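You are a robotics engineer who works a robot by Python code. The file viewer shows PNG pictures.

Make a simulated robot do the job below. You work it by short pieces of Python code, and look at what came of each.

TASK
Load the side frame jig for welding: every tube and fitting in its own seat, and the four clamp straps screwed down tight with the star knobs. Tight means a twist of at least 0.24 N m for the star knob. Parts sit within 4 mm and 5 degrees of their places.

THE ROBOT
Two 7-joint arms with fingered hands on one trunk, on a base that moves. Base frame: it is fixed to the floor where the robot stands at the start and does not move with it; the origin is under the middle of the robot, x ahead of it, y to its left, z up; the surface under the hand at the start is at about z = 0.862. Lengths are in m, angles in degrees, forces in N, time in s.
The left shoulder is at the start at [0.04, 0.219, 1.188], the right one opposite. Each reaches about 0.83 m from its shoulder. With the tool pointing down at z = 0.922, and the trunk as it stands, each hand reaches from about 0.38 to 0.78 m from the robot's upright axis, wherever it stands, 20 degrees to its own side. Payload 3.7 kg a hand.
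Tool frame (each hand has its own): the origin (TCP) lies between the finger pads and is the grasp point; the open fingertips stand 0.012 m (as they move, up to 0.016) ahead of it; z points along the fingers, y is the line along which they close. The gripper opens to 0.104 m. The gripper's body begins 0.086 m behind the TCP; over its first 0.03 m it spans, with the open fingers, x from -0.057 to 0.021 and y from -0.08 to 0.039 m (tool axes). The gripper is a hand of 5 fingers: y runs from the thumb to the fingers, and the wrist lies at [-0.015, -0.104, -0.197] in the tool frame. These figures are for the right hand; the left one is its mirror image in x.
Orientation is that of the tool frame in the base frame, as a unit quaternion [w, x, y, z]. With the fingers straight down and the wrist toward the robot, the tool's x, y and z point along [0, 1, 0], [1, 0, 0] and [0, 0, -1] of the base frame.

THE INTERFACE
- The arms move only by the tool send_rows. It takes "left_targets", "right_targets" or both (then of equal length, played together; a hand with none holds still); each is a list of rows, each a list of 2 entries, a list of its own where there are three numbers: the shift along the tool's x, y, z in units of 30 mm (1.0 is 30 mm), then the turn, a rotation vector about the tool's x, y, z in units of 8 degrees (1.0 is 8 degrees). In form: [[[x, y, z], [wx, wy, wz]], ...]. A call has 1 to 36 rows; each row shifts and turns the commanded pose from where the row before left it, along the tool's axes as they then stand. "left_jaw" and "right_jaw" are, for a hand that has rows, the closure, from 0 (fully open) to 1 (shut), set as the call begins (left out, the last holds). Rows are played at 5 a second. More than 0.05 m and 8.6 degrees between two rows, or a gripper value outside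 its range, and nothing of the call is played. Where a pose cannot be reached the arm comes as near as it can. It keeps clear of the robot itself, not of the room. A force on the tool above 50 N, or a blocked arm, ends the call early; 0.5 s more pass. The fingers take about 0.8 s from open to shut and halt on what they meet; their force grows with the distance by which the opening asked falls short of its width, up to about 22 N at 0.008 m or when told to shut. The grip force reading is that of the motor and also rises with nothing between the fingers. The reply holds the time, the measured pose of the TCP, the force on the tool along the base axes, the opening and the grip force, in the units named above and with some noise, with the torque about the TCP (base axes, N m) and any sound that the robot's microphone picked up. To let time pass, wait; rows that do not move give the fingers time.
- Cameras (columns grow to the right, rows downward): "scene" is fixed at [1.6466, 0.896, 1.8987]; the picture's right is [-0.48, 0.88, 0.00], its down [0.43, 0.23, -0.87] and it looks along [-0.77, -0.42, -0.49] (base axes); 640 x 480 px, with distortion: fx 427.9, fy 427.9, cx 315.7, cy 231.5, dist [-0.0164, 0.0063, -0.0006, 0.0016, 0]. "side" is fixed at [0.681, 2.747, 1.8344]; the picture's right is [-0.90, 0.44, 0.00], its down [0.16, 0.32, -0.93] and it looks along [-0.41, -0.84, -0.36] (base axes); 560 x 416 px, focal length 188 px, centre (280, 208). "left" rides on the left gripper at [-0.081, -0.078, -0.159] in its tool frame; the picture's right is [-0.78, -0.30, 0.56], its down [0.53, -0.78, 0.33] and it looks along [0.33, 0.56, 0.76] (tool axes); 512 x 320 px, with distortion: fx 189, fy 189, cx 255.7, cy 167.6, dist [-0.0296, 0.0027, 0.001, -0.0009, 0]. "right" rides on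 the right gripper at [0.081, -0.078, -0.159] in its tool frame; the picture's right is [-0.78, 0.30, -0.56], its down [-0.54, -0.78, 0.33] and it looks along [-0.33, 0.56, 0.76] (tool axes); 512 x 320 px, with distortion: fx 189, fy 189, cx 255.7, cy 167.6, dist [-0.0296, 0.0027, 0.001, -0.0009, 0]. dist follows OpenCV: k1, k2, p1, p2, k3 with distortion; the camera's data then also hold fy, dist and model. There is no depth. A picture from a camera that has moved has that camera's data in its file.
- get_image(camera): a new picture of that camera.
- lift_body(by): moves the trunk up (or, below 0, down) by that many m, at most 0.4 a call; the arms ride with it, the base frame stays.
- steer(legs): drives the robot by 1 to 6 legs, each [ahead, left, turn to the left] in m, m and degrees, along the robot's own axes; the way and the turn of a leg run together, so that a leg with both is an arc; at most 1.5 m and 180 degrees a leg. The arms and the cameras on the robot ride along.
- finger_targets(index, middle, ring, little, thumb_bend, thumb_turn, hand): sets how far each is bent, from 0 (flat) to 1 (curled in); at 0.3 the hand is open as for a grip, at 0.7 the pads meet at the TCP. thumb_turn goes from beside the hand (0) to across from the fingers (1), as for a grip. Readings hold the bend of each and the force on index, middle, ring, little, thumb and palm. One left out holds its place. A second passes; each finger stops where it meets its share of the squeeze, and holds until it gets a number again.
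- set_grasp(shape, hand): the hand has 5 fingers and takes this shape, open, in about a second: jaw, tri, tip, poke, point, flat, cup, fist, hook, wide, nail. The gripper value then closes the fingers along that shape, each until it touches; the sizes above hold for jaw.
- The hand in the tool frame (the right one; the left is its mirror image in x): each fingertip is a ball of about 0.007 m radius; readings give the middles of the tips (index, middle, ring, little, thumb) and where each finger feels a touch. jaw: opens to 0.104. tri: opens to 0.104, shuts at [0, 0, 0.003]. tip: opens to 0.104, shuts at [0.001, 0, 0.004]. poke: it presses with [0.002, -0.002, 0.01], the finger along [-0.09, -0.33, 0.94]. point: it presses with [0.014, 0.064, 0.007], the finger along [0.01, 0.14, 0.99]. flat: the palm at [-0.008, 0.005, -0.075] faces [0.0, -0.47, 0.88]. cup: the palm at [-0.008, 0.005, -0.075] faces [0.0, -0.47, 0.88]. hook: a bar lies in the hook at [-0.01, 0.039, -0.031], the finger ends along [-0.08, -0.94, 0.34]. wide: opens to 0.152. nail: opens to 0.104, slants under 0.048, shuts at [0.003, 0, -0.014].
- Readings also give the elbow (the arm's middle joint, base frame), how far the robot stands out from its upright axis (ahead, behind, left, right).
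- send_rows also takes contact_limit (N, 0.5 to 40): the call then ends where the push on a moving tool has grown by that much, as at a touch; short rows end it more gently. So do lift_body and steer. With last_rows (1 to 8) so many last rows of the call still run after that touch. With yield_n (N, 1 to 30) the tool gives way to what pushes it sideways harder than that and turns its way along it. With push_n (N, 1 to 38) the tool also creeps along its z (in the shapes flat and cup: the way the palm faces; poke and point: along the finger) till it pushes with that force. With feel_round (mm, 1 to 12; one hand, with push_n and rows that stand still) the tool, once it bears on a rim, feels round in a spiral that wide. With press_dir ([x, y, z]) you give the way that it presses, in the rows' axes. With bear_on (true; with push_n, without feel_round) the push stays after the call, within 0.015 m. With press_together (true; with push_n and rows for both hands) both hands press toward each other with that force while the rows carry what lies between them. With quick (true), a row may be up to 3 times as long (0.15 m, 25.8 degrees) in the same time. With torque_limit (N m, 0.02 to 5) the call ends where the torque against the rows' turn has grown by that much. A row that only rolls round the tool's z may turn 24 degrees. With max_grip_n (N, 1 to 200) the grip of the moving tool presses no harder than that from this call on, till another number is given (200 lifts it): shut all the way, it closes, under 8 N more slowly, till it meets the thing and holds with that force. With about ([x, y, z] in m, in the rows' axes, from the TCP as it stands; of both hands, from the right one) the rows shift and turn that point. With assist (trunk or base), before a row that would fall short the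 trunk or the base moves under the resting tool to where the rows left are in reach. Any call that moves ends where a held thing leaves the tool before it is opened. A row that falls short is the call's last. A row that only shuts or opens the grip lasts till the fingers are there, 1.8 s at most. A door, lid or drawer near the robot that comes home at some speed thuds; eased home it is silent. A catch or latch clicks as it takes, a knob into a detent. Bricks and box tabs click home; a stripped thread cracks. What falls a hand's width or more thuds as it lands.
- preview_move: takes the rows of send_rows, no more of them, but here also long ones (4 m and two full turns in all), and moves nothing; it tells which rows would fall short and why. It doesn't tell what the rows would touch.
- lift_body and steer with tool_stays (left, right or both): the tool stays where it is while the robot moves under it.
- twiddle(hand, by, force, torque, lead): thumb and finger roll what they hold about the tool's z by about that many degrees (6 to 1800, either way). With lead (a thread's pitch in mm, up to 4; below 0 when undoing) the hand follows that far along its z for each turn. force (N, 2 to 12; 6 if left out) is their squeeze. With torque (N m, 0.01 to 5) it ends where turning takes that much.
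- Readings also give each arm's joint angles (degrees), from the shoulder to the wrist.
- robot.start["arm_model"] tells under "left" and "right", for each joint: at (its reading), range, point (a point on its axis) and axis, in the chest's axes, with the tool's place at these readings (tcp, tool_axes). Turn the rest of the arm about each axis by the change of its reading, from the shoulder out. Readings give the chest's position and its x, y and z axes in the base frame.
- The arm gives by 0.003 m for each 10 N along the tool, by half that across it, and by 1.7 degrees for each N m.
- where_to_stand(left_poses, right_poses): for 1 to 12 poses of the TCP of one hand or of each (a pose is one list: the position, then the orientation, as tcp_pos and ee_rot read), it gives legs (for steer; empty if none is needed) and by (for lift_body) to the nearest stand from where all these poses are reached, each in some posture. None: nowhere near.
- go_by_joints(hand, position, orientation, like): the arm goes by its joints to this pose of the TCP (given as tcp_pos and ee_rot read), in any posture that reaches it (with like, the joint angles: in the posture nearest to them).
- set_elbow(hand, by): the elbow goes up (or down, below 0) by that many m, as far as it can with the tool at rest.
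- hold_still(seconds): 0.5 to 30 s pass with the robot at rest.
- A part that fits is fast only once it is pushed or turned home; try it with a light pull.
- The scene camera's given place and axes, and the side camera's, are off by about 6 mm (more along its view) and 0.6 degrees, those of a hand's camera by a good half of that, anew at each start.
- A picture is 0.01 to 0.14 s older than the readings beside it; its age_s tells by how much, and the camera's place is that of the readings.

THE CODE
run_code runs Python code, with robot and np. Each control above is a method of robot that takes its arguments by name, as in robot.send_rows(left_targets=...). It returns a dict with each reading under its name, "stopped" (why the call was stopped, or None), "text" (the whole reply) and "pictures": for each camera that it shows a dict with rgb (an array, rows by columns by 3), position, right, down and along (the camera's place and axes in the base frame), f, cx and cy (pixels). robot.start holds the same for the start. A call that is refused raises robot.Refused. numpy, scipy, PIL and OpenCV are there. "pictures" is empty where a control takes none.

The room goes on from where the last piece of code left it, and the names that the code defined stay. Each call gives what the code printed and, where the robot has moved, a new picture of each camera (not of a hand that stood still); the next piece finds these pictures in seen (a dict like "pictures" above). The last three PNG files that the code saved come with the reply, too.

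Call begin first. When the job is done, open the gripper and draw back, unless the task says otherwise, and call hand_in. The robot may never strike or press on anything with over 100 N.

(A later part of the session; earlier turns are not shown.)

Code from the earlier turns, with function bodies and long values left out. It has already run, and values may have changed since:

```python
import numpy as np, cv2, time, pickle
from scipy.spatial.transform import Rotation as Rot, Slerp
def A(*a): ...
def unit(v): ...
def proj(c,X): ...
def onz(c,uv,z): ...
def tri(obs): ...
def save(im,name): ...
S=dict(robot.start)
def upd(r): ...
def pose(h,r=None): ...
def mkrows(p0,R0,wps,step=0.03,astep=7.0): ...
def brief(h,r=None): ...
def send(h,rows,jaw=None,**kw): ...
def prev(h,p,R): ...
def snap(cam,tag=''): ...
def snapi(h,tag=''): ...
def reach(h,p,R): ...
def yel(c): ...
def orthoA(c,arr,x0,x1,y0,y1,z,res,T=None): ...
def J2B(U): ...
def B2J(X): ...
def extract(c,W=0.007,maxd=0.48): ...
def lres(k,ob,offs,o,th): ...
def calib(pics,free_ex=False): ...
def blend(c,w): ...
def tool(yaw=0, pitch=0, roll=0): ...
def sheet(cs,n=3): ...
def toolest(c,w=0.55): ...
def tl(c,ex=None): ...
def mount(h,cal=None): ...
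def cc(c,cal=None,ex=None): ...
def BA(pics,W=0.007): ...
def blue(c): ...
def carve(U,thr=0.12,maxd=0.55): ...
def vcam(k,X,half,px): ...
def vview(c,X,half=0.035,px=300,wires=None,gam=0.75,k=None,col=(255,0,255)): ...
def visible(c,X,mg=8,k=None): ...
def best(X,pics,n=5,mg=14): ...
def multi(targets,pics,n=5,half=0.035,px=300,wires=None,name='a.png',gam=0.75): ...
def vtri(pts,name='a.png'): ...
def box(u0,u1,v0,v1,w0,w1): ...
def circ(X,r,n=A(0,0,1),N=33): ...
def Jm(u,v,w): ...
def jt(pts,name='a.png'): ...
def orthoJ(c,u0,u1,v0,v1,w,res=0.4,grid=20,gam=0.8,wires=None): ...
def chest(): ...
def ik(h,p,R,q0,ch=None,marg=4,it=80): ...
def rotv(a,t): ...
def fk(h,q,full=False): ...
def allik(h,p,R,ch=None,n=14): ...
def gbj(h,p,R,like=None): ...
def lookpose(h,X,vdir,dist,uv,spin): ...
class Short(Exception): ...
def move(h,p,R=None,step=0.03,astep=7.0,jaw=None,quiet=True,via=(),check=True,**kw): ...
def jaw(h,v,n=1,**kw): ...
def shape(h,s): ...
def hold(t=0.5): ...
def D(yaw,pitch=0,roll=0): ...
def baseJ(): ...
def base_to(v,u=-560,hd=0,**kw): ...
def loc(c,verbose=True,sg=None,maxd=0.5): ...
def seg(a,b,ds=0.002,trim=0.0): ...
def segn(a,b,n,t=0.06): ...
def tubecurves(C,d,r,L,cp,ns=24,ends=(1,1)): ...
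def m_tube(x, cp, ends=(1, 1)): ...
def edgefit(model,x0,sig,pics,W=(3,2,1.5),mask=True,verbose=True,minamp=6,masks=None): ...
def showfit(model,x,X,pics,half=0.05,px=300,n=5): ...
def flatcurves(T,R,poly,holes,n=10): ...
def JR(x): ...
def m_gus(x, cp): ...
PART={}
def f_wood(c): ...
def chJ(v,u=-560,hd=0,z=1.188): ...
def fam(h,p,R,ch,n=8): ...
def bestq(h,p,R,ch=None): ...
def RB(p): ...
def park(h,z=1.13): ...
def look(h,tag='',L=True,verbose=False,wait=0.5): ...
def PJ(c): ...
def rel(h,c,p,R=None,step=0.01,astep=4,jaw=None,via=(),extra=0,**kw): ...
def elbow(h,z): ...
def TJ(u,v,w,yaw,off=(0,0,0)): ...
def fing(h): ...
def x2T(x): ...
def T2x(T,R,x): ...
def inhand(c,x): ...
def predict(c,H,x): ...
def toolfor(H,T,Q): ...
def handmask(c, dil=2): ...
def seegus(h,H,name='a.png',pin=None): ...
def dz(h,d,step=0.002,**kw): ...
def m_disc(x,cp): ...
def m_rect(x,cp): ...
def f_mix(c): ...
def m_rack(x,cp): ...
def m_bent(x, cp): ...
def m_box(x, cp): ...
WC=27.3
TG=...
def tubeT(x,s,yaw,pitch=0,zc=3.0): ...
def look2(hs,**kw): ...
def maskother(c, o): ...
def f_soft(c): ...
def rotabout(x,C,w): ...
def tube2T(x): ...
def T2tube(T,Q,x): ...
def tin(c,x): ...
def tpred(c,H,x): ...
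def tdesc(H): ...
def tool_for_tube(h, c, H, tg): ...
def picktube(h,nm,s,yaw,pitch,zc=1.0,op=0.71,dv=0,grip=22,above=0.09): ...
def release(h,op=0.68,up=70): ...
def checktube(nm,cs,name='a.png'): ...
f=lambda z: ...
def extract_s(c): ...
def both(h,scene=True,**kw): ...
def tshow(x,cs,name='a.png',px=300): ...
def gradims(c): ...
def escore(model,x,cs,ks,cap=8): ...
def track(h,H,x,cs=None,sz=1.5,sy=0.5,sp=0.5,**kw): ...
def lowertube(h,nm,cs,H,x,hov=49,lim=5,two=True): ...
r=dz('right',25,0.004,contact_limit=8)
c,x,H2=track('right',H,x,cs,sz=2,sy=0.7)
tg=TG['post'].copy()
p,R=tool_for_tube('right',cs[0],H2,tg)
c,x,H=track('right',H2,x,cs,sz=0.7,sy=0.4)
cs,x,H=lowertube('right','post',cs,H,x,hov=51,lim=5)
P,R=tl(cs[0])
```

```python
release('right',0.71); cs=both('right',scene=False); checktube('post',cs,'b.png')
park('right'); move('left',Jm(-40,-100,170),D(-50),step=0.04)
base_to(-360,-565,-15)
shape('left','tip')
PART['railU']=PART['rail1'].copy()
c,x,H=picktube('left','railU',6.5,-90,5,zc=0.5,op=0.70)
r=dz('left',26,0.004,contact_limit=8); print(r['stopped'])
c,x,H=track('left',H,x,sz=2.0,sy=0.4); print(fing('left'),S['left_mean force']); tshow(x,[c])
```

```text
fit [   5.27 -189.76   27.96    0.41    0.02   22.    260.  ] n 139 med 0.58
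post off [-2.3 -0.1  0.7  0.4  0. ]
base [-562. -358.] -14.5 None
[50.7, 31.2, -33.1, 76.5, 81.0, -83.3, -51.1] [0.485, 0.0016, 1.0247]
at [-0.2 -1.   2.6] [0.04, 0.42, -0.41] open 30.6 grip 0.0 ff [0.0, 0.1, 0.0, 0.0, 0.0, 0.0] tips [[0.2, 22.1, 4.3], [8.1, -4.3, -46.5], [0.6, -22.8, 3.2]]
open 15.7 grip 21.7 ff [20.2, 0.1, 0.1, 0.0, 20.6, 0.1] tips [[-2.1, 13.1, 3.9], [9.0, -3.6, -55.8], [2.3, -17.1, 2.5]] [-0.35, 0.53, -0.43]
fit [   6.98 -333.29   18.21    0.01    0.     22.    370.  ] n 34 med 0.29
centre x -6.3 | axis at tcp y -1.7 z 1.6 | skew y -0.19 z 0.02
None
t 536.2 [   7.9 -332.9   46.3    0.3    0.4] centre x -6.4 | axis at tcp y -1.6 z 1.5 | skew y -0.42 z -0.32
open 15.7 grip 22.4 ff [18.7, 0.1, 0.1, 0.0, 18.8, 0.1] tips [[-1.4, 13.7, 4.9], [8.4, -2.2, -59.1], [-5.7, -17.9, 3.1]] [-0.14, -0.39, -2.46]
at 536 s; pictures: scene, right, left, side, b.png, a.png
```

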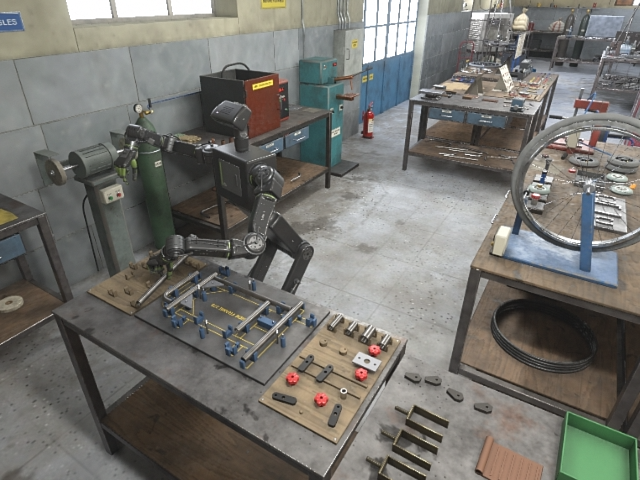

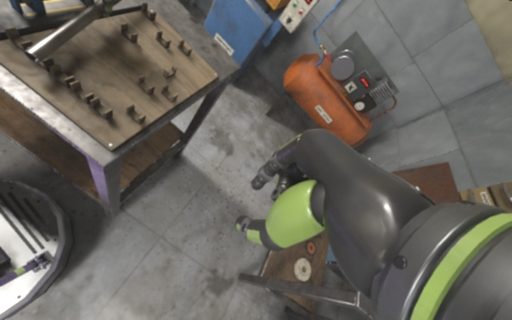

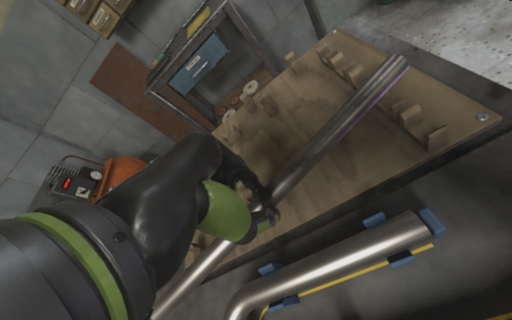

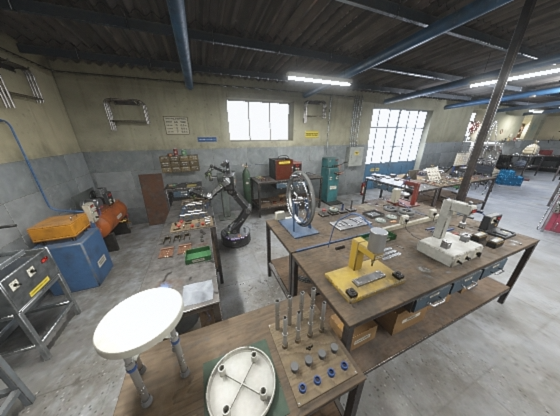

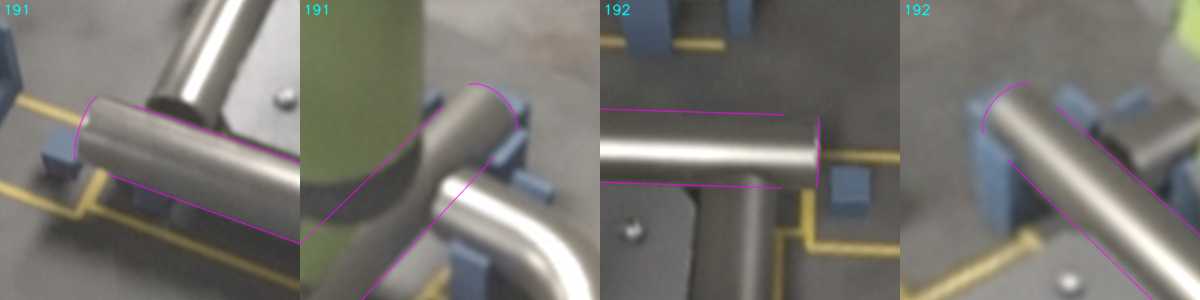

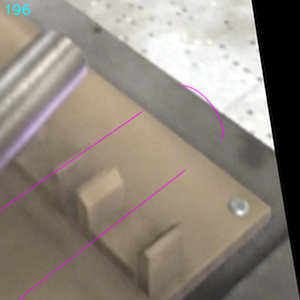

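```python
cs=both('left'); print(fing('left'),S['left_mean force'])
c,x,H2=track('left',H,x,cs,sz=2.5,sy=10,sp=0.8)
c,x,H2=track('left',H2,x,cs,sz=2,sy=2,sp=0.8); tshow(x,cs)
```

```text
open 15.7 grip 22.2 ff [19.4, 0.1, 0.0, 0.0, 19.6, 0.0] tips [[-1.4, 13.7, 4.9], [8.4, -2.2, -59.1], [-4.0, -17.8, 3.8]] [0.36, 0.18, -2.49]
t 536.7 [   8.3 -334.7   45.4   13.5    0.1] centre x -6.0 | axis at tcp y -1.2 z 2.4 | skew y -13.49 z -1.13
t 536.7 [   8.4 -335.1   45.1   15.5    3.4] centre x -5.9 | axis at tcp y -0.9 z 2.4 | skew y -15.11 z -4.63
at 537 s; pictures: scene, side, a.png
```

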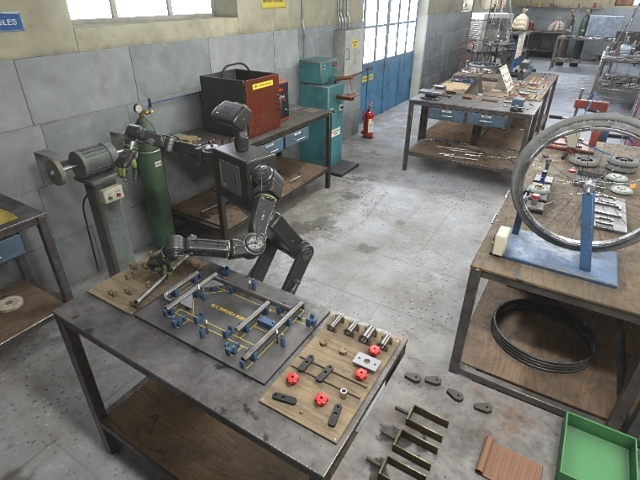

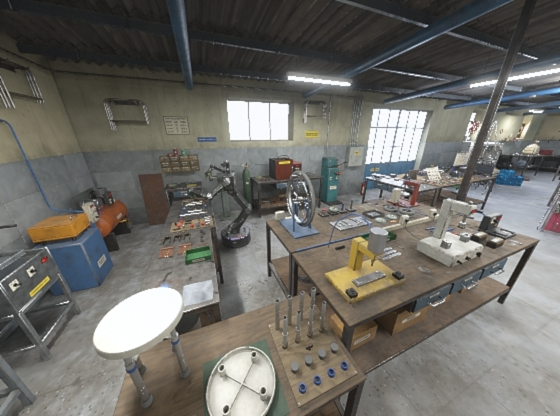

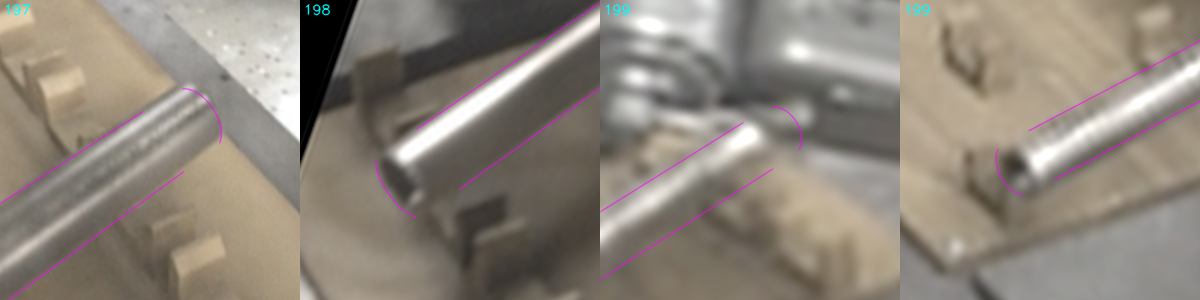

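```python
c,x,H=track('left',H2,x,cs,sz=1,sy=1,sp=0.8)
tg=x.copy(); tg[2]+=10; tg[4]=0; p1,R1=tool_for_tube('left',c,H,tg)
tg=PART['railU'].copy(); tg[2]=55; p,R=tool_for_tube('left',(p1,R1),H,tg)
rel('left',c,p,R,step=0.004,astep=1.5,via=[(p1,R1)])
cs=both('left'); print(fing('left'),S['left_mean force'])
c,x,H2=track('left',H,x,cs,sz=2,sy=3,sp=0.8); c,x,H2=track('left',H2,x,cs,sz=1,sy=1,sp=0.6); tshow(x,cs)
```

```text
t 536.7 [   8.4 -335.1   45.1   15.5    3.4] centre x -5.9 | axis at tcp y -0.9 z 2.4 | skew y -15.11 z -4.63
open 15.5 grip 21.6 ff [20.4, 0.0, 0.0, 0.1, 20.6, 0.0] tips [[-0.2, 13.1, 4.1], [8.4, -2.2, -59.1], [0.0, -17.0, 3.0]] [-0.4, -0.08, -2.52]
t 540.5 [   6.6 -334.7   53.8   -4.2   -2.1] centre x -6.1 | axis at tcp y -0.8 z 2.9 | skew y -11.16 z -2.56
t 540.5 [   6.6 -334.7   53.7   -4.2   -2.1] centre x -6.2 | axis at tcp y -0.8 z 3.0 | skew y -11.17 z -2.55
at 540 s; pictures: scene, left, side, a.png
```

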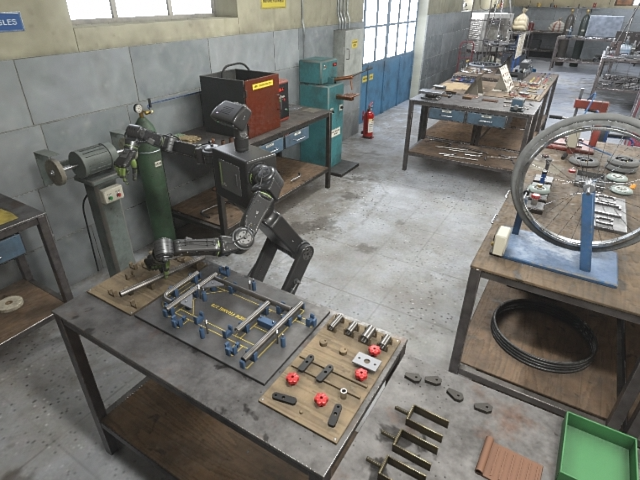

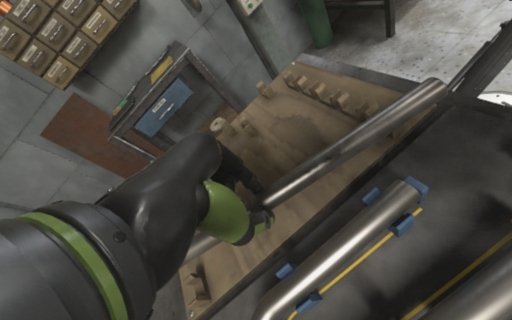

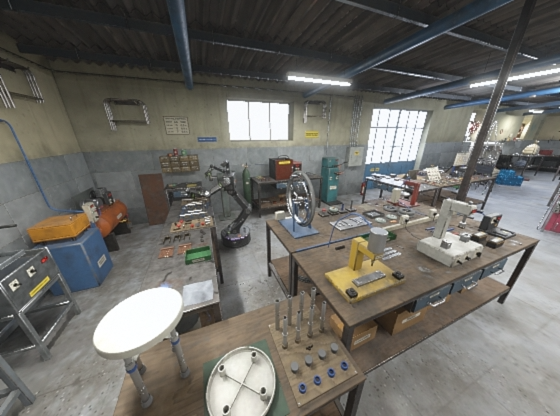

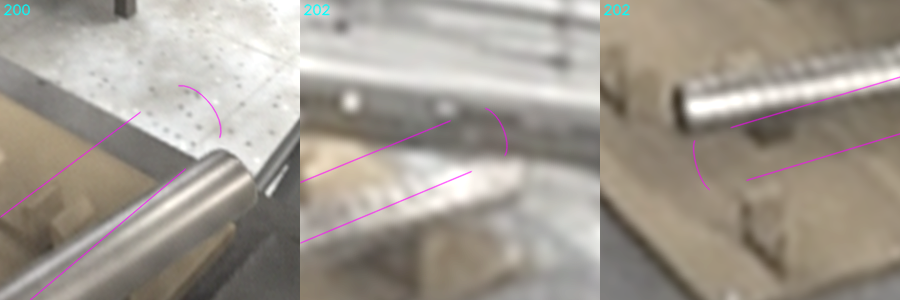

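```python
H=H2
for i in range(3):
    hold(1.5); cs=both('left'); print(fing('left'),S['left_mean force'])
    c,x,H=track('left',H,x,cs,sz=1.5,sy=5,sp=0.5); c,x,H=track('left',H,x,cs,sz=1,sy=1,sp=0.5)
tshow(x,cs)
```

```text
open 15.5 grip 22.2 ff [20.5, 0.0, 0.0, 0.0, 20.6, 0.1] tips [[-0.2, 13.1, 4.1], [8.4, -2.2, -59.1], [0.0, -17.0, 3.0]] [0.03, -0.05, -2.63]
t 542.5 [   6.7 -334.9   52.6   -9.9    2.3] centre x -5.9 | axis at tcp y -0.1 z 3.8 | skew y -5.16 z -6.35
t 542.5 [   6.8 -334.8   52.3   -9.9    2.2] centre x -5.7 | axis at tcp y -0.2 z 4.0 | skew y -5.18 z -6.22
open 15.5 grip 22.3 ff [20.3, 0.0, 0.1, 0.0, 20.7, 0.0] tips [[-0.2, 13.1, 4.1], [8.4, -2.2, -59.1], [0.0, -17.0, 3.0]] [0.24, -0.02, -3.02]
t 544.5 [   7.  -334.6   52.    -9.8    2.1] centre x -5.6 | axis at tcp y -0.6 z 4.3 | skew y -5.29 z -6.15
t 544.5 [   7.1 -334.5   51.9   -9.8    2. ] centre x -5.6 | axis at tcp y -0.6 z 4.3 | skew y -5.31 z -6.11
open 15.5 grip 21.6 ff [20.5, 0.0, 0.0, 0.0, 20.6, 0.0] tips [[-0.2, 13.1, 4.1], [8.4, -2.2, -59.1], [0.0, -17.0, 3.0]] [0.13, 0.18, -2.79]
t 546.5 [   7.1 -334.3   51.8   -9.7    2. ] centre x -5.6 | axis at tcp y -0.9 z 4.5 | skew y -5.40 z -6.04
t 546.5 [   7.1 -334.3   51.8   -9.7    1.9] centre x -5.6 | axis at tcp y -0.9 z 4.5 | skew y -5.39 z -6.02
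at 546 s; pictures: scene, side, a.png
```

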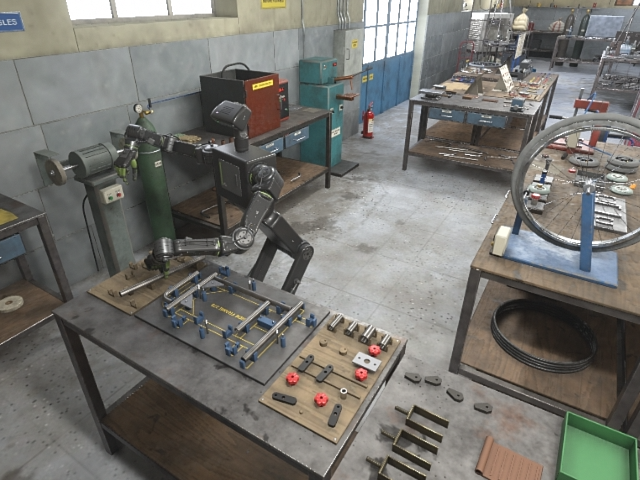

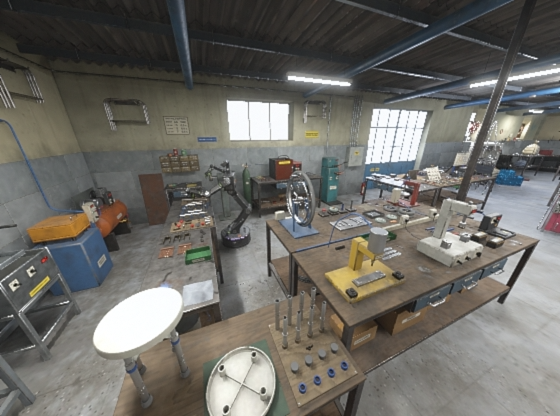

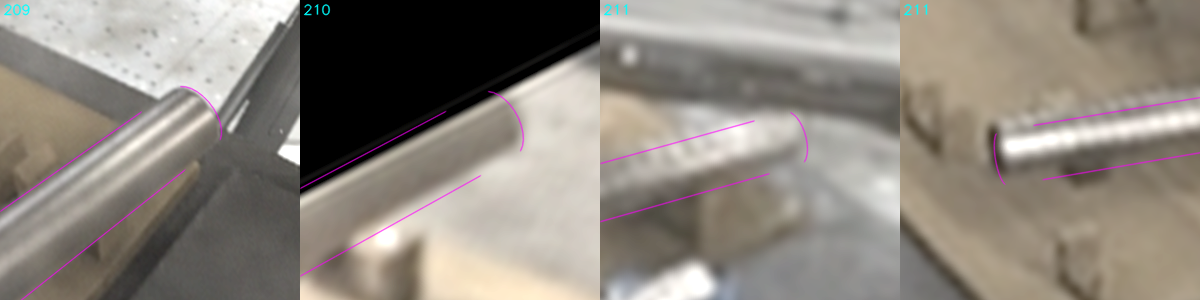

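```python
tg=PART['railU'].copy(); tg[2]=48; p,R=tool_for_tube('left',c,H,tg)
rel('left',c,p,R,step=0.004,astep=0.7)
hold(1); cs=both('left'); c,x,H=track('left',H,x,cs,sz=1,sy=2,sp=0.5); c,x,H=track('left',H,x,cs,sz=0.7,sy=0.7,sp=0.5); print(fing('left'))
if abs(x[3])<2.5:
    tg[2]=36; p,R=tool_for_tube('left',c,H,tg); rel('left',c,p,R,step=0.002,astep=0.5,contact_limit=2.5)
    cs=both('left'); c,x,H=track('left',H,x,cs,sz=0.7,sy=0.7,sp=0.5); print(fing('left'),S['left_mean force'])
tshow(x,cs)
```

```text
t 551.3 [   5.6 -333.8   47.4    0.     0.9] centre x -5.5 | axis at tcp y -1.0 z 4.6 | skew y -5.55 z -6.54
t 551.3 [   5.6 -333.8   47.4    0.     0.9] centre x -5.5 | axis at tcp y -1.0 z 4.6 | skew y -5.55 z -6.54
open 15.5 grip 22.5 ff [20.4, 0.1, 0.0, 0.0, 20.5, 0.1] tips [[0.5, 13.2, 3.5], [8.4, -2.2, -59.1], [0.8, -16.6, 3.0]]
t 553.5 [   7.9 -334.9   35.1    0.1   -0.6] centre x -4.9 | axis at tcp y -0.5 z 5.1 | skew y -5.18 z -6.16
open 15.5 grip 22.2 ff [20.4, 0.0, 0.1, 0.1, 20.6, 0.0] tips [[0.5, 13.2, 3.5], [8.4, -2.2, -59.1], [0.8, -16.6, 3.0]] [-0.03, -0.21, -2.87]
at 554 s; pictures: scene, left, side, a.png
```

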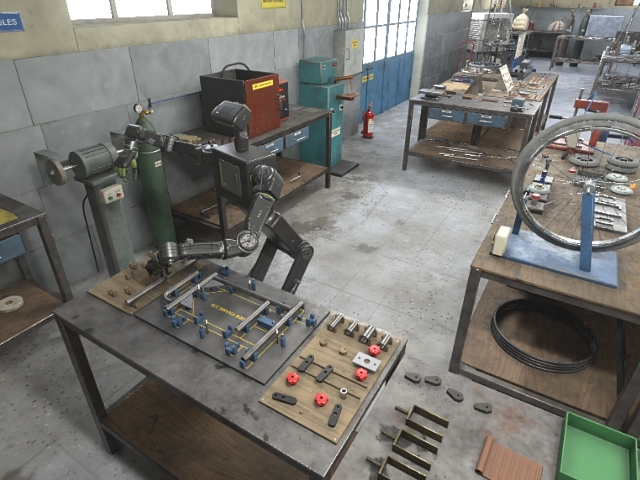

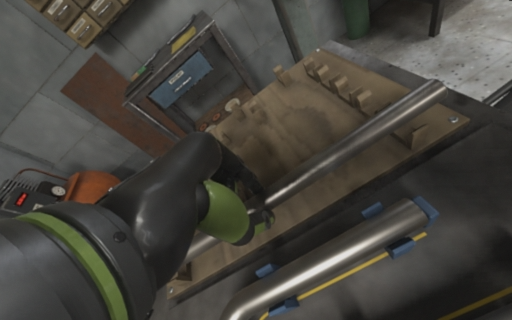

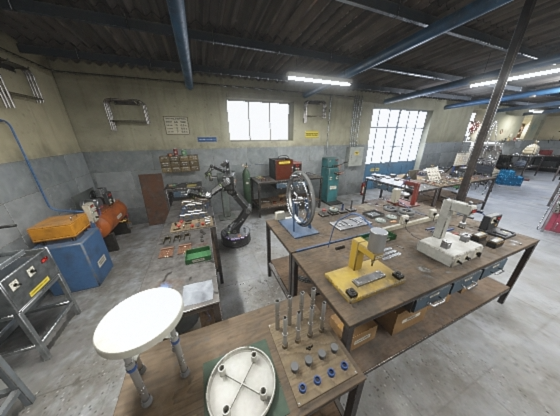

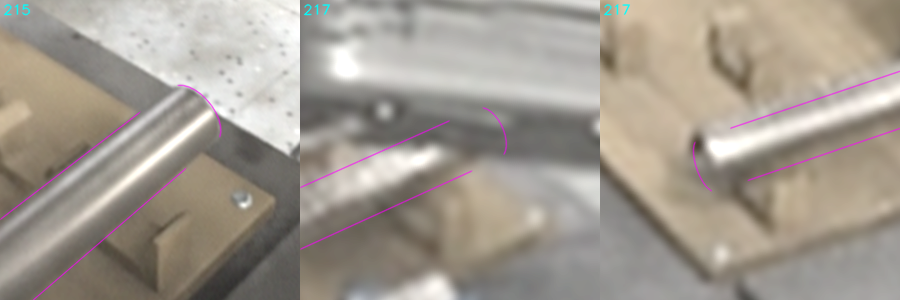

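```python
tg[2]=16.5; p,R=tool_for_tube('left',c,H,tg); rel('left',c,p,R,step=0.002,astep=0.5,contact_limit=4.5)
cs=both('left'); c,x,H=track('left',H,x,cs,sz=0.7,sy=0.7,sp=0.5); print(fing('left'),S['left_mean force'])
assert x[2]<21
release('left',0.66,60)
shape('left','tri')
cs=both('left')
PART['railU']=edgefit(m_tube,PART['rail1'],(2.5,0.7,0.3,0.2,0,0,0),cs[:2],feat=f_mix,minamp=3,W=(3,2,1.5))
c,x,H=picktube('left','railU',15.5,-90,5,zc=0.0,op=0.69,above=0.05)
r=dz('left',30,0.004,contact_limit=8); print(r['stopped'])
cs=both('left'); c,x,H=track('left',H,x,cs,sz=4,sy=1); c,x,H=track('left',H,x,cs,sz=1,sy=0.7); print(fing('left'),S['left_mean force']); tshow(x,cs)
```

```text
t 556.4 [   9.2 -333.7   17.     0.1   -0.1] centre x -4.6 | axis at tcp y -0.8 z 5.0 | skew y -5.21 z -6.06
open 15.4 grip 21.7 ff [20.7, 0.0, 0.0, 0.0, 19.5, 0.1] tips [[0.5, 13.2, 3.5], [8.4, -2.2, -59.1], [0.8, -16.6, 3.0]] [-0.13, -1.0, -2.81]
fit [   7.55 -333.86   18.19    0.07    0.     22.    370.  ] n 128 med 0.24
[52.9, 30.2, -34.1, 73.1, 81.3, -83.3, -52.6] [0.4894, -0.006, 1.0296]
at [ 0.4 -0.3  0.2] [-0.17, -0.12, 0.09] open 31.2 grip 0.1 ff [0.1, 0.1, 0.0, 0.0, 0.0, 0.0] tips [[-9.4, 23.1, 4.5], [8.6, 22.9, 3.4], [-0.2, -24.7, 2.9]]
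open 15.5 grip 22.3 ff [9.8, 10.5, 0.0, 0.0, 19.6, 0.1] tips [[-8.3, 15.3, 4.3], [8.6, 15.0, 4.3], [0.0, -15.1, 1.0]] [0.33, 0.21, 0.22]
fit [   7.48 -333.94   18.19    0.05    0.     22.    370.  ] n 32 med 0.24
centre x -17.1 | axis at tcp y 0.1 z -0.4 | skew y -0.17 z 0.20
None
t 572.6 [   7.  -333.2   47.3    1.     3.3] centre x -17.1 | axis at tcp y 0.0 z -0.3 | skew y -0.82 z -3.16
t 572.6 [   7.3 -333.2   47.     1.5    4.2] centre x -16.7 | axis at tcp y -0.1 z -0.3 | skew y -1.22 z -4.12
open 15.5 grip 22.0 ff [9.7, 10.3, 0.0, 0.0, 19.7, 0.0] tips [[-8.3, 15.3, 4.3], [8.6, 15.0, 4.3], [0.0, -15.1, 1.0]] [-0.01, -0.17, -2.59]
at 573 s; pictures: scene, left, side, a.png
```

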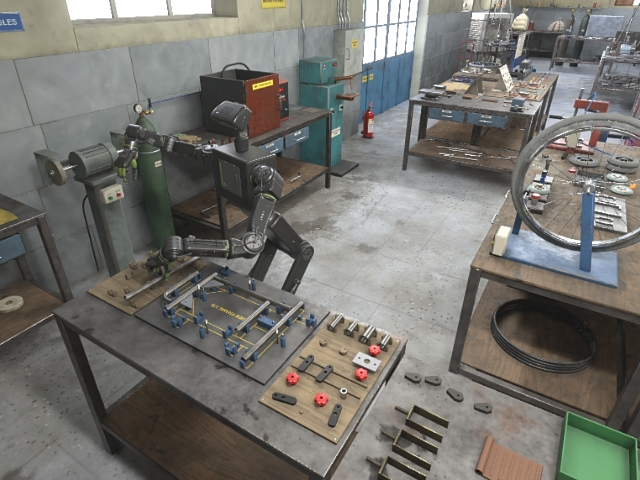

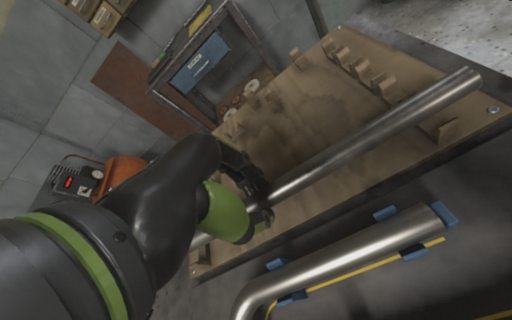

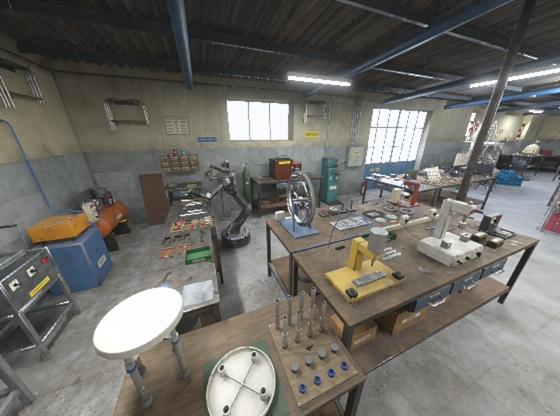

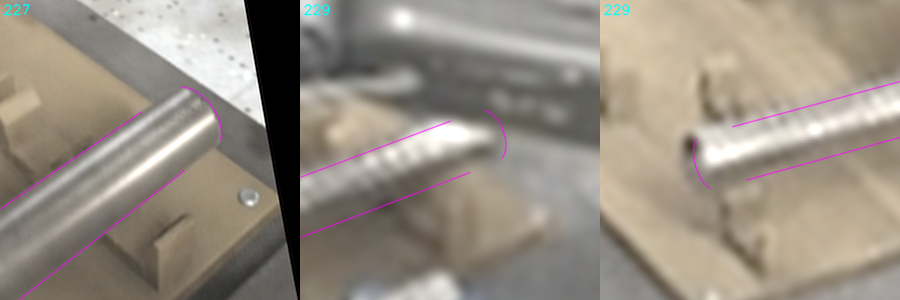

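```python
P,R=pose('left'); p,R2=tool_for_tube('left',(P,D(-90,5)),H,A(0,-320,140,0,0,22,370))
move('left',p,R2,step=0.02,astep=2.5,via=[(P+A(0,0,0.07),R)])
p,R2=tool_for_tube('left',(P,D(-15,10)),H,A(0,-160,150,75,0,22,370)); move('left',p,R2,step=0.02,astep=3)
base_to(-220,-565,0)
tg=TG['rail2'].copy(); tg[2]=82
p,R=tool_for_tube('left',(pose('left')[0],D(0,12)),H,tg)
move('left',p,R,step=0.02,astep=3,via=[(p+A(0,0,0.05),R)]); print(S['left_joint angles'],S['left_elbow'])
move('right',Jm(170,-200,160),D(25),step=0.04,via=[(Jm(0,-330,220),D(25))]); print(S['right_elbow'],S['right_joint angles'])
cs=both('left',verbose=True)
c,x,H2=track('left',H,x,cs,sz=2,sy=1); c,x,H2=track('left',H2,x,cs,sz=0.7,sy=0.5); tshow(x,cs); print(fing('left'))
```

```text
base [-568. -218.] -0.0 None
[49.7, 30.6, -32.4, 81.3, 32.2, -65.4, 24.1] [0.4047, 0.2174, 1.0194]
Traceback (most recent call last):
  File "code78", line 9, in <module>
    move('right',Jm(170,-200,160),D(25),step=0.04,via=[(Jm(0,-330,220),D(25))]); print(S['right_elbow'],S['right_joint angles'])
    ~~~~^^^^^^^^^^^^^^^^^^^^^^^^^^^^^^^^^^^^^^^^^^^^^^^^^^^^^^^^^^^^^^^^^^^^^^^
  File "code22", line 8, in move
    if 'every row is in reach' not in t: raise Short(t.split('\n')[0])
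                                         ^^^^^^^^^^^^^^^^^^^^^^^^^^^^^
Short: right hand would fall short: row 13 (row 13: the arm is stretched; short by 0.025 m and 0.0 degrees; no clear posture reaches the last pose from here; it does with the base 0.1 m ahead and 0.0 to the left; it does with the tool turned by [11.0, -28.0, 0.0] degrees about the base axes; with assist the robot looks for a place from which the rows are in reach)
at 587 s; pictures: scene, right, left, side
```

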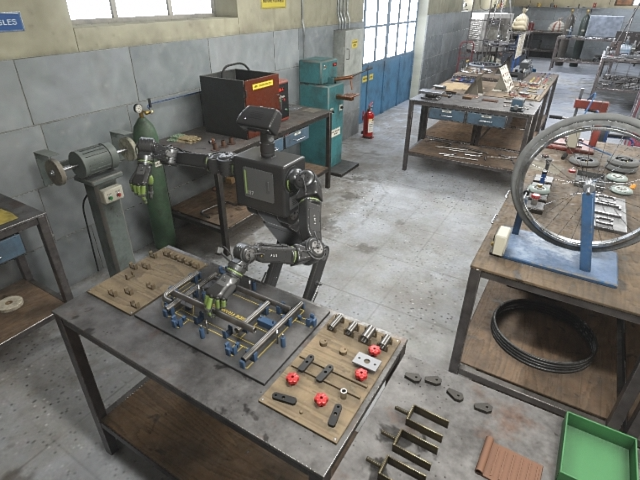

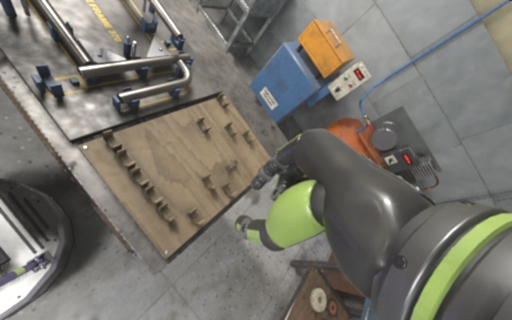

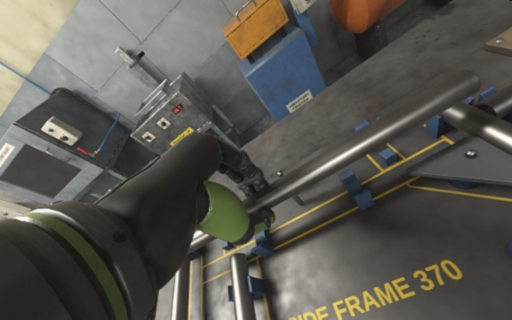

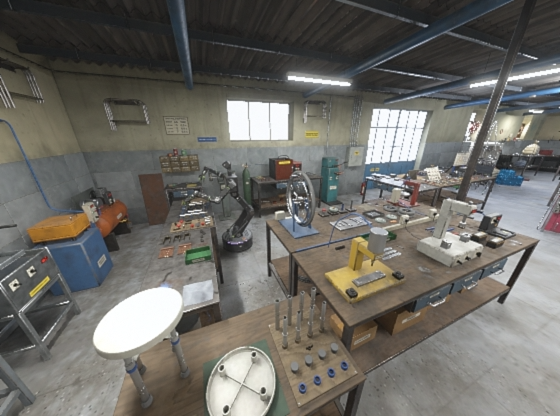

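```python
move('right',Jm(150,-280,150),D(0),step=0.04,via=[(Jm(0,-380,220),D(10))]); print(S['right_elbow'],S['right_joint angles'])
cs=both('left',verbose=True)
c,x,H2=track('left',H,x,cs,sz=2,sy=1); c,x,H2=track('left',H2,x,cs,sz=0.7,sy=0.5); tshow(x,cs); print(fing('left'))
```

```text
[0.464, -0.382, 1.1731] [86.3, 4.9, -71.8, 41.9, 51.9, -68.6, 37.7]
230 loc n 119 med 0.05 [-0.58  0.66 -0.79  0.02 -0.01  0.02]
231 no lines
t 590.0 [98.9  7.8 83.  88.5  2.4] centre x -16.5 | axis at tcp y -0.5 z -0.0 | skew y 0.87 z -6.00
t 590.0 [98.8  7.9 82.9 87.6  1.1] centre x -16.4 | axis at tcp y -0.5 z 0.5 | skew y 1.43 z -4.58
open 15.1 grip 22.0 ff [10.1, 10.1, 0.1, 0.0, 19.9, 0.0] tips [[-9.4, 14.0, 3.4], [9.5, 14.5, 4.0], [-0.6, -16.5, 2.8]]
at 590 s; pictures: scene, right, side, a.png
```

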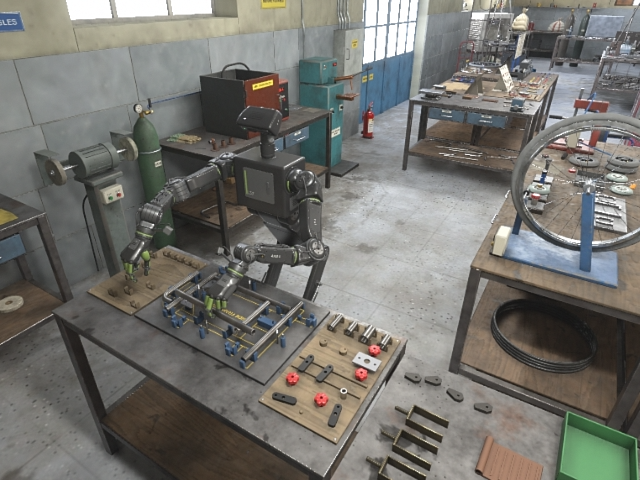

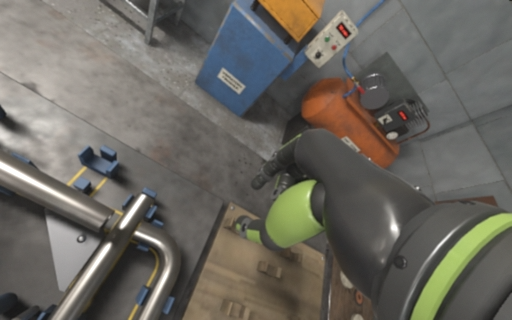

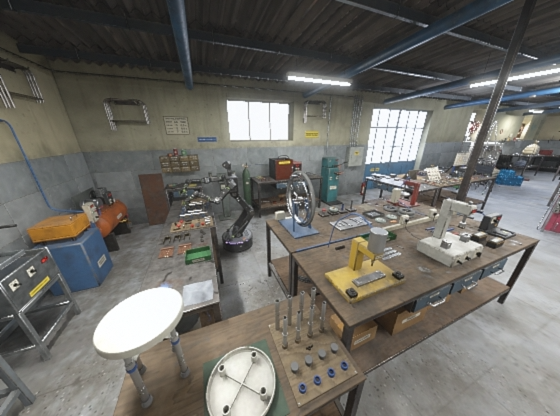

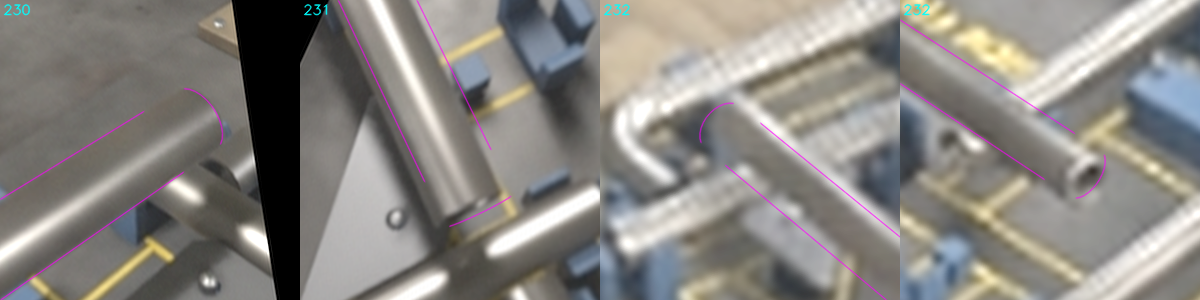

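```python
T,Q=tube2T(x); E=T-Q[:,0]*0.185; Xv=E+(T-E)*min(0.3,40/370)
v1=vcam(cc(cs[1]),Xv,0.045,300)
E2,err=tri([(cc(cs[0]),proj(cc(cs[0]),E)),(v1,(168,207))]); print(B2J(E)*1000,B2J(E2)*1000,err)
def from_end(c,H,E2,sg):
    P,R=tl(c); d=H[1][:,0]; G=H[0]-d*H[0][0]/d[0]; e=R.T@(E2-P); n=unit(e-G)*sg; w=np.cross(d,n); Rw=Rot.from_rotvec(w).as_matrix()
    return (G+Rw@(H[0]-G),Rw@H[1])
H3=from_end(cs[0],H2,E2,-1); print(tdesc(H3))
c,x,H3=track('left',H3,x,cs[:2],sz=0.3,sy=0.3,sp=0.5); tshow(x,cs)
```

```text
[  91.1648 -176.9016   79.3518] [  88.8038 -174.6299   82.1423] [0.7840175717614348, 1.46335493998936]
centre x -16.4 | axis at tcp y -0.5 z 0.5 | skew y 1.96 z -3.67
t 590.0 [98.7  8.3 82.9 86.8  0.6] centre x -16.0 | axis at tcp y -0.4 z 0.6 | skew y 2.10 z -3.95
at 590 s; pictures: a.png
```

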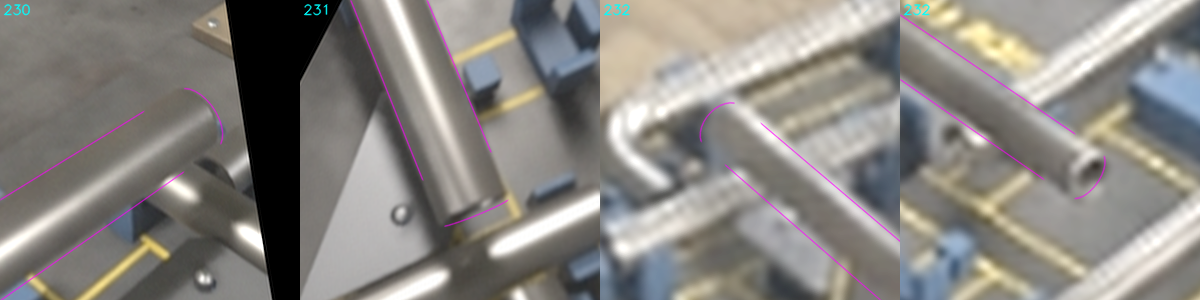

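```python
tg=TG['rail2'].copy(); tg[2]=54; p,R=tool_for_tube('left',cs[0],H3,tg); rel('left',cs[0],p,R,step=0.004,astep=0.7,via=[(p+A(0,0,0.025),R)],contact_limit=3.5)
cs=both('left',verbose=True); c,x,H=track('left',H3,x,cs[:2],sz=0.5,sy=0.5,sp=0.4); tshow(x,cs); print(fing('left'),S['left_mean force'])
```

```text
233 loc n 104 med 0.06 [-0.3   0.07 -0.36  0.01 -0.03  0.02]
234 loc n 22 med 0.05 [ 0.29  0.31 -0.06  0.02 -0.02 -0.06]
t 594.1 [95.4  7.  52.5 89.5  1.3] centre x -16.5 | axis at tcp y -0.4 z 1.4 | skew y 2.72 z -5.32
open 15.2 grip 22.0 ff [9.9, 9.9, 0.0, 0.0, 19.8, 0.1] tips [[-8.0, 14.4, 2.7], [9.5, 14.5, 4.0], [-0.6, -16.5, 2.8]] [-0.01, -0.03, -2.78]
at 594 s; pictures: scene, left, side, a.png
```

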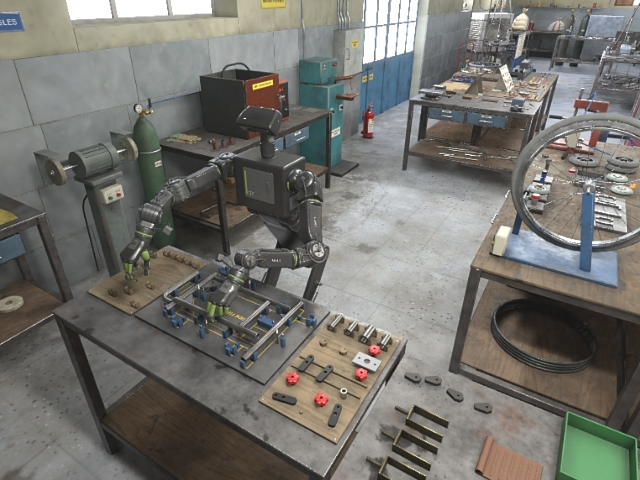

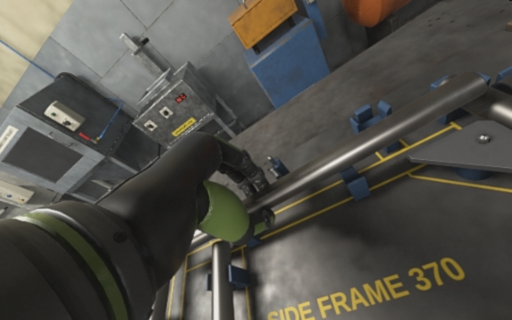

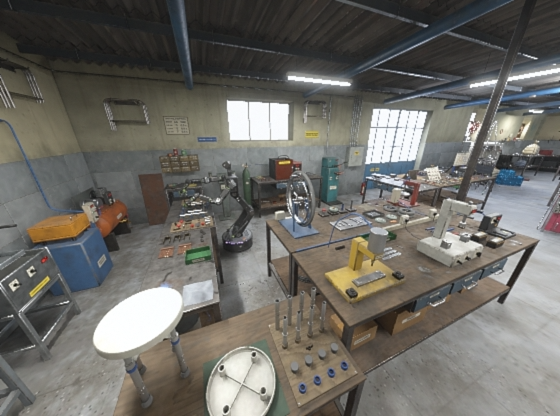

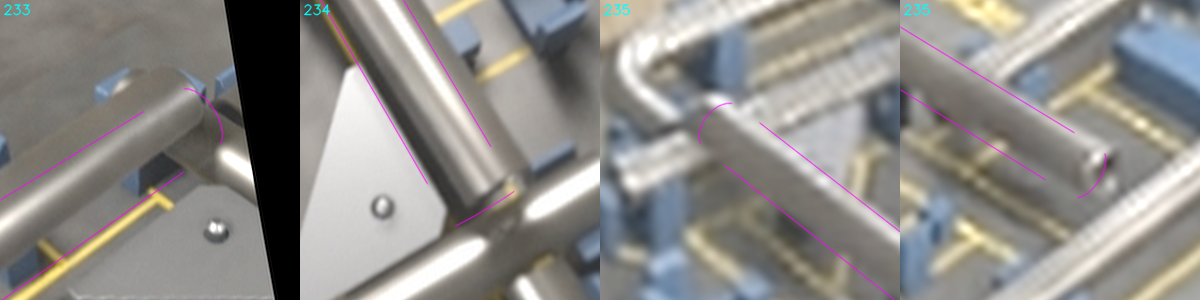

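```python
x=tpred(cs[0],H3,x); print(x); tshow(x,cs)
def noyel(c):
    y=cv2.dilate((yel(c)>30).astype(np.uint8),np.ones((3,3),np.uint8)); c['mask']=c['mask']*(1-y)
```

```text
[ 95.3215   7.5434  53.6763  89.8292  -0.1896  22.     370.    ]
at 594 s; pictures: a.png
```

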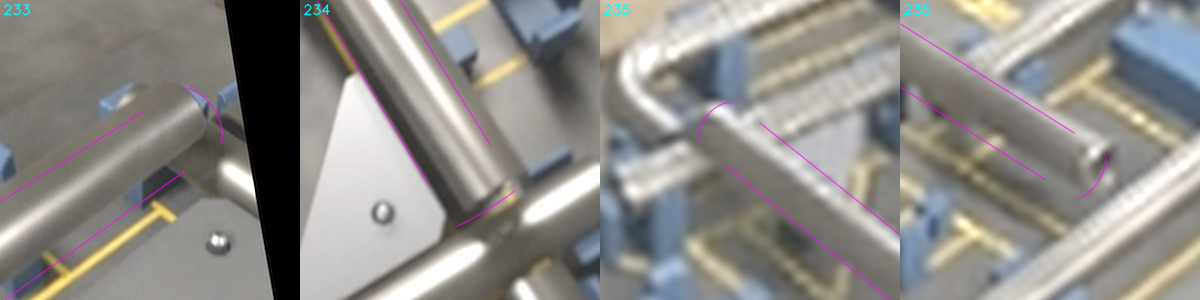

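```python
def end_tri(cs,x,sg,shifts):
    T,Q=tube2T(x); E=T+sg*Q[:,0]*x[6]/2000; Xv=E+(T-E)*min(0.3,40/x[6]); ob=[]
    for c,s in zip(cs,shifts):
        v=vcam(cc(c),Xv,0.045,300); ob.append((v,proj(v,E)+s))
    E2,err=tri(ob); print(B2J(E)*1000,B2J(E2)*1000,err); return E2
for q in cs: noyel(q)
E2=end_tri(cs[:2],x,-1,[(-18,-9),(5,-6)])
H4=from_end(cs[0],H3,E2,-1); print(tdesc(H4))
c,x,H4=track('left',H4,x,cs[:2],sz=0.3,sy=0.3,sp=0.5); tshow(x,cs)
```

```text
[  94.7701 -177.4548   54.2885] [  98.353  -175.7058   56.3294] [6.2365685301331615, 6.636714391300884]
centre x -16.0 | axis at tcp y -0.4 z 0.6 | skew y 0.97 z -3.59
t 594.1 [96.   7.2 53.5 91.2 -0.7] centre x -16.4 | axis at tcp y -0.1 z 1.0 | skew y 0.63 z -3.77
at 594 s; pictures: a.png
```

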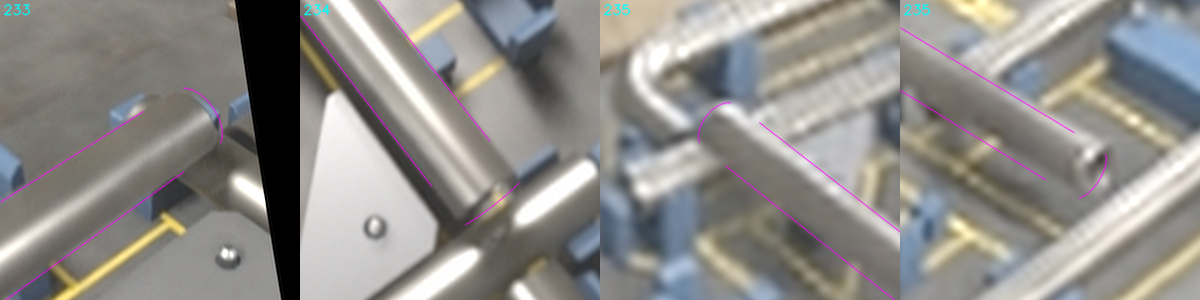

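```python
H=(H4[0]+H4[1][:,0]*0.0008*np.sign(H4[1][0,0]),H4[1]); print(tdesc(H))
tg=TG['rail2'].copy(); tg[2]=WC-2.5; p,R=tool_for_tube('left',cs[0],H,tg)
r=rel('left',cs[0],p,R,step=0.003,astep=0.5,via=[(p+A(0,0,0.025),R)],contact_limit=5)
cs=both('left'); print(fing('left'),S['left_mean force'],PJ(cs[0])); x=tpred(cs[0],H,x); print(x)
tshow(TG['rail2'],cs)
```

```text
centre x -15.6 | axis at tcp y -0.1 z 1.0 | skew y 0.63 z -3.77
open 14.0 grip 21.8 ff [9.7, 11.3, 0.0, 0.0, 18.9, 0.0] tips [[-8.6, 13.5, 4.6], [9.5, 14.5, 4.0], [-0.7, -15.6, 3.3]] [-0.07, -0.33, 0.4] [ 97.4756  22.7946  27.6381  -3.8455 -12.2393   0.4704]
[ 97.6458   7.1038  26.6733  90.2364  -0.0472  22.     370.    ]
at 597 s; pictures: scene, left, side, a.png
```

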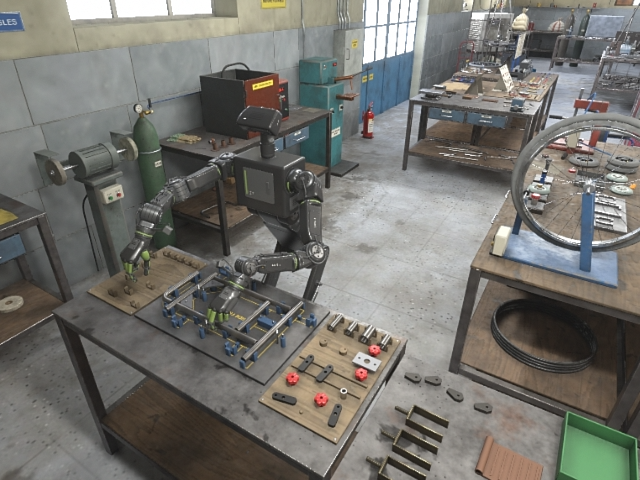

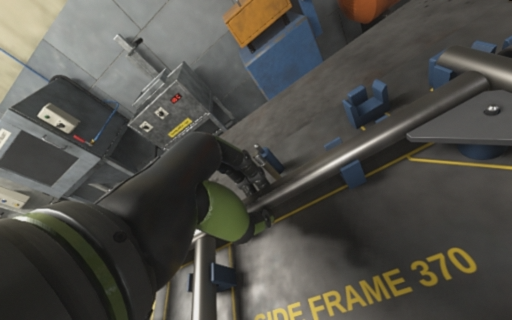

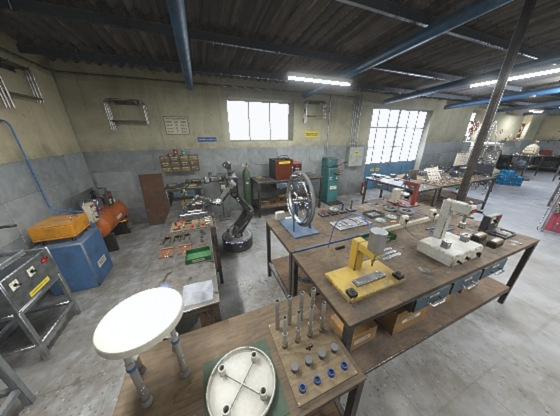

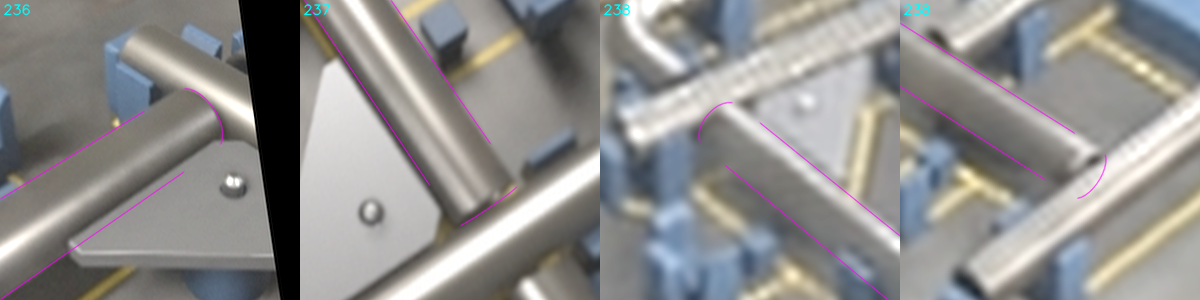

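```python
def both(h,scene=True,**kw):
    o='left' if h=='right' else 'right'; a,b=look2([h,o],**kw); maskother(a,b); maskother(b,a); out=[a,b]
    if scene:
        s=snap('scene'); s['mask']=np.ones((480,640),np.uint8); maskother(s,a); maskother(s,b); out.append(s)
    for q in out: noyel(q)
    return out
release('left',0.70); cs=both('left',scene=False); checktube('rail2',cs,'b.png')
move('left',Jm(-60,-30,150),D(-30),step=0.04)
shape('right','tri'); jaw('right',0.4,2)
move('right',Jm(-95,-230,130),D(0,15),step=0.04); print(S['right_joint angles'],S['right_elbow'])
cs=both('right',scene=False,verbose=True); x=checktube('post',cs,'a.png'); print(fing('right'))
```

```text
Traceback (most recent call last):
  File "code85", line 8, in <module>
    release('left',0.70); cs=both('left',scene=False); checktube('rail2',cs,'b.png')
                             ~~~~^^^^^^^^^^^^^^^^^^^^
  File "code85", line 3, in both
    o='left' if h=='right' else 'right'; a,b=look2([h,o],**kw); maskother(a,b); maskother(b,a); out=[a,b]
                                                                                ~~~~~~~~~^^^^^
  File "code51", line 22, in maskother
    cap(A(-0.015*s,0.02,-0.09),A(-0.015*s,-0.104,-0.197),0.045)
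    ~~~^^^^^^^^^^^^^^^^^^^^^^^^^^^^^^^^^^^^^^^^^^^^^^^^^^^^^^^^
  File "code51", line 17, in cap
    if np.isfinite(uv).all(): cv2.circle(m,tuple(np.round(uv).astype(int)),int(np.ceil(r*k['f']/max((X-k['position'])@k['along'],0.05)*1.2)),0,-1)
                              ~~~~~~~~~~^^^^^^^^^^^^^^^^^^^^^^^^^^^^^^^^^^^^^^^^^^^^^^^^^^^^^^^^^^^^^^^^^^^^^^^^^^^^^^^^^^^^^^^^^^^^^^^^^^^^^^^^^^
cv2.error: OpenCV(4.12.0) :-1: error: (-5:Bad argument) in function 'circle'
> Overload resolution failed:
>  - Can't parse 'center'. Sequence item with index 0 has a wrong type
>  - Can't parse 'center'. Sequence item with index 0 has a wrong type
at 603 s; pictures: scene, left, side
```

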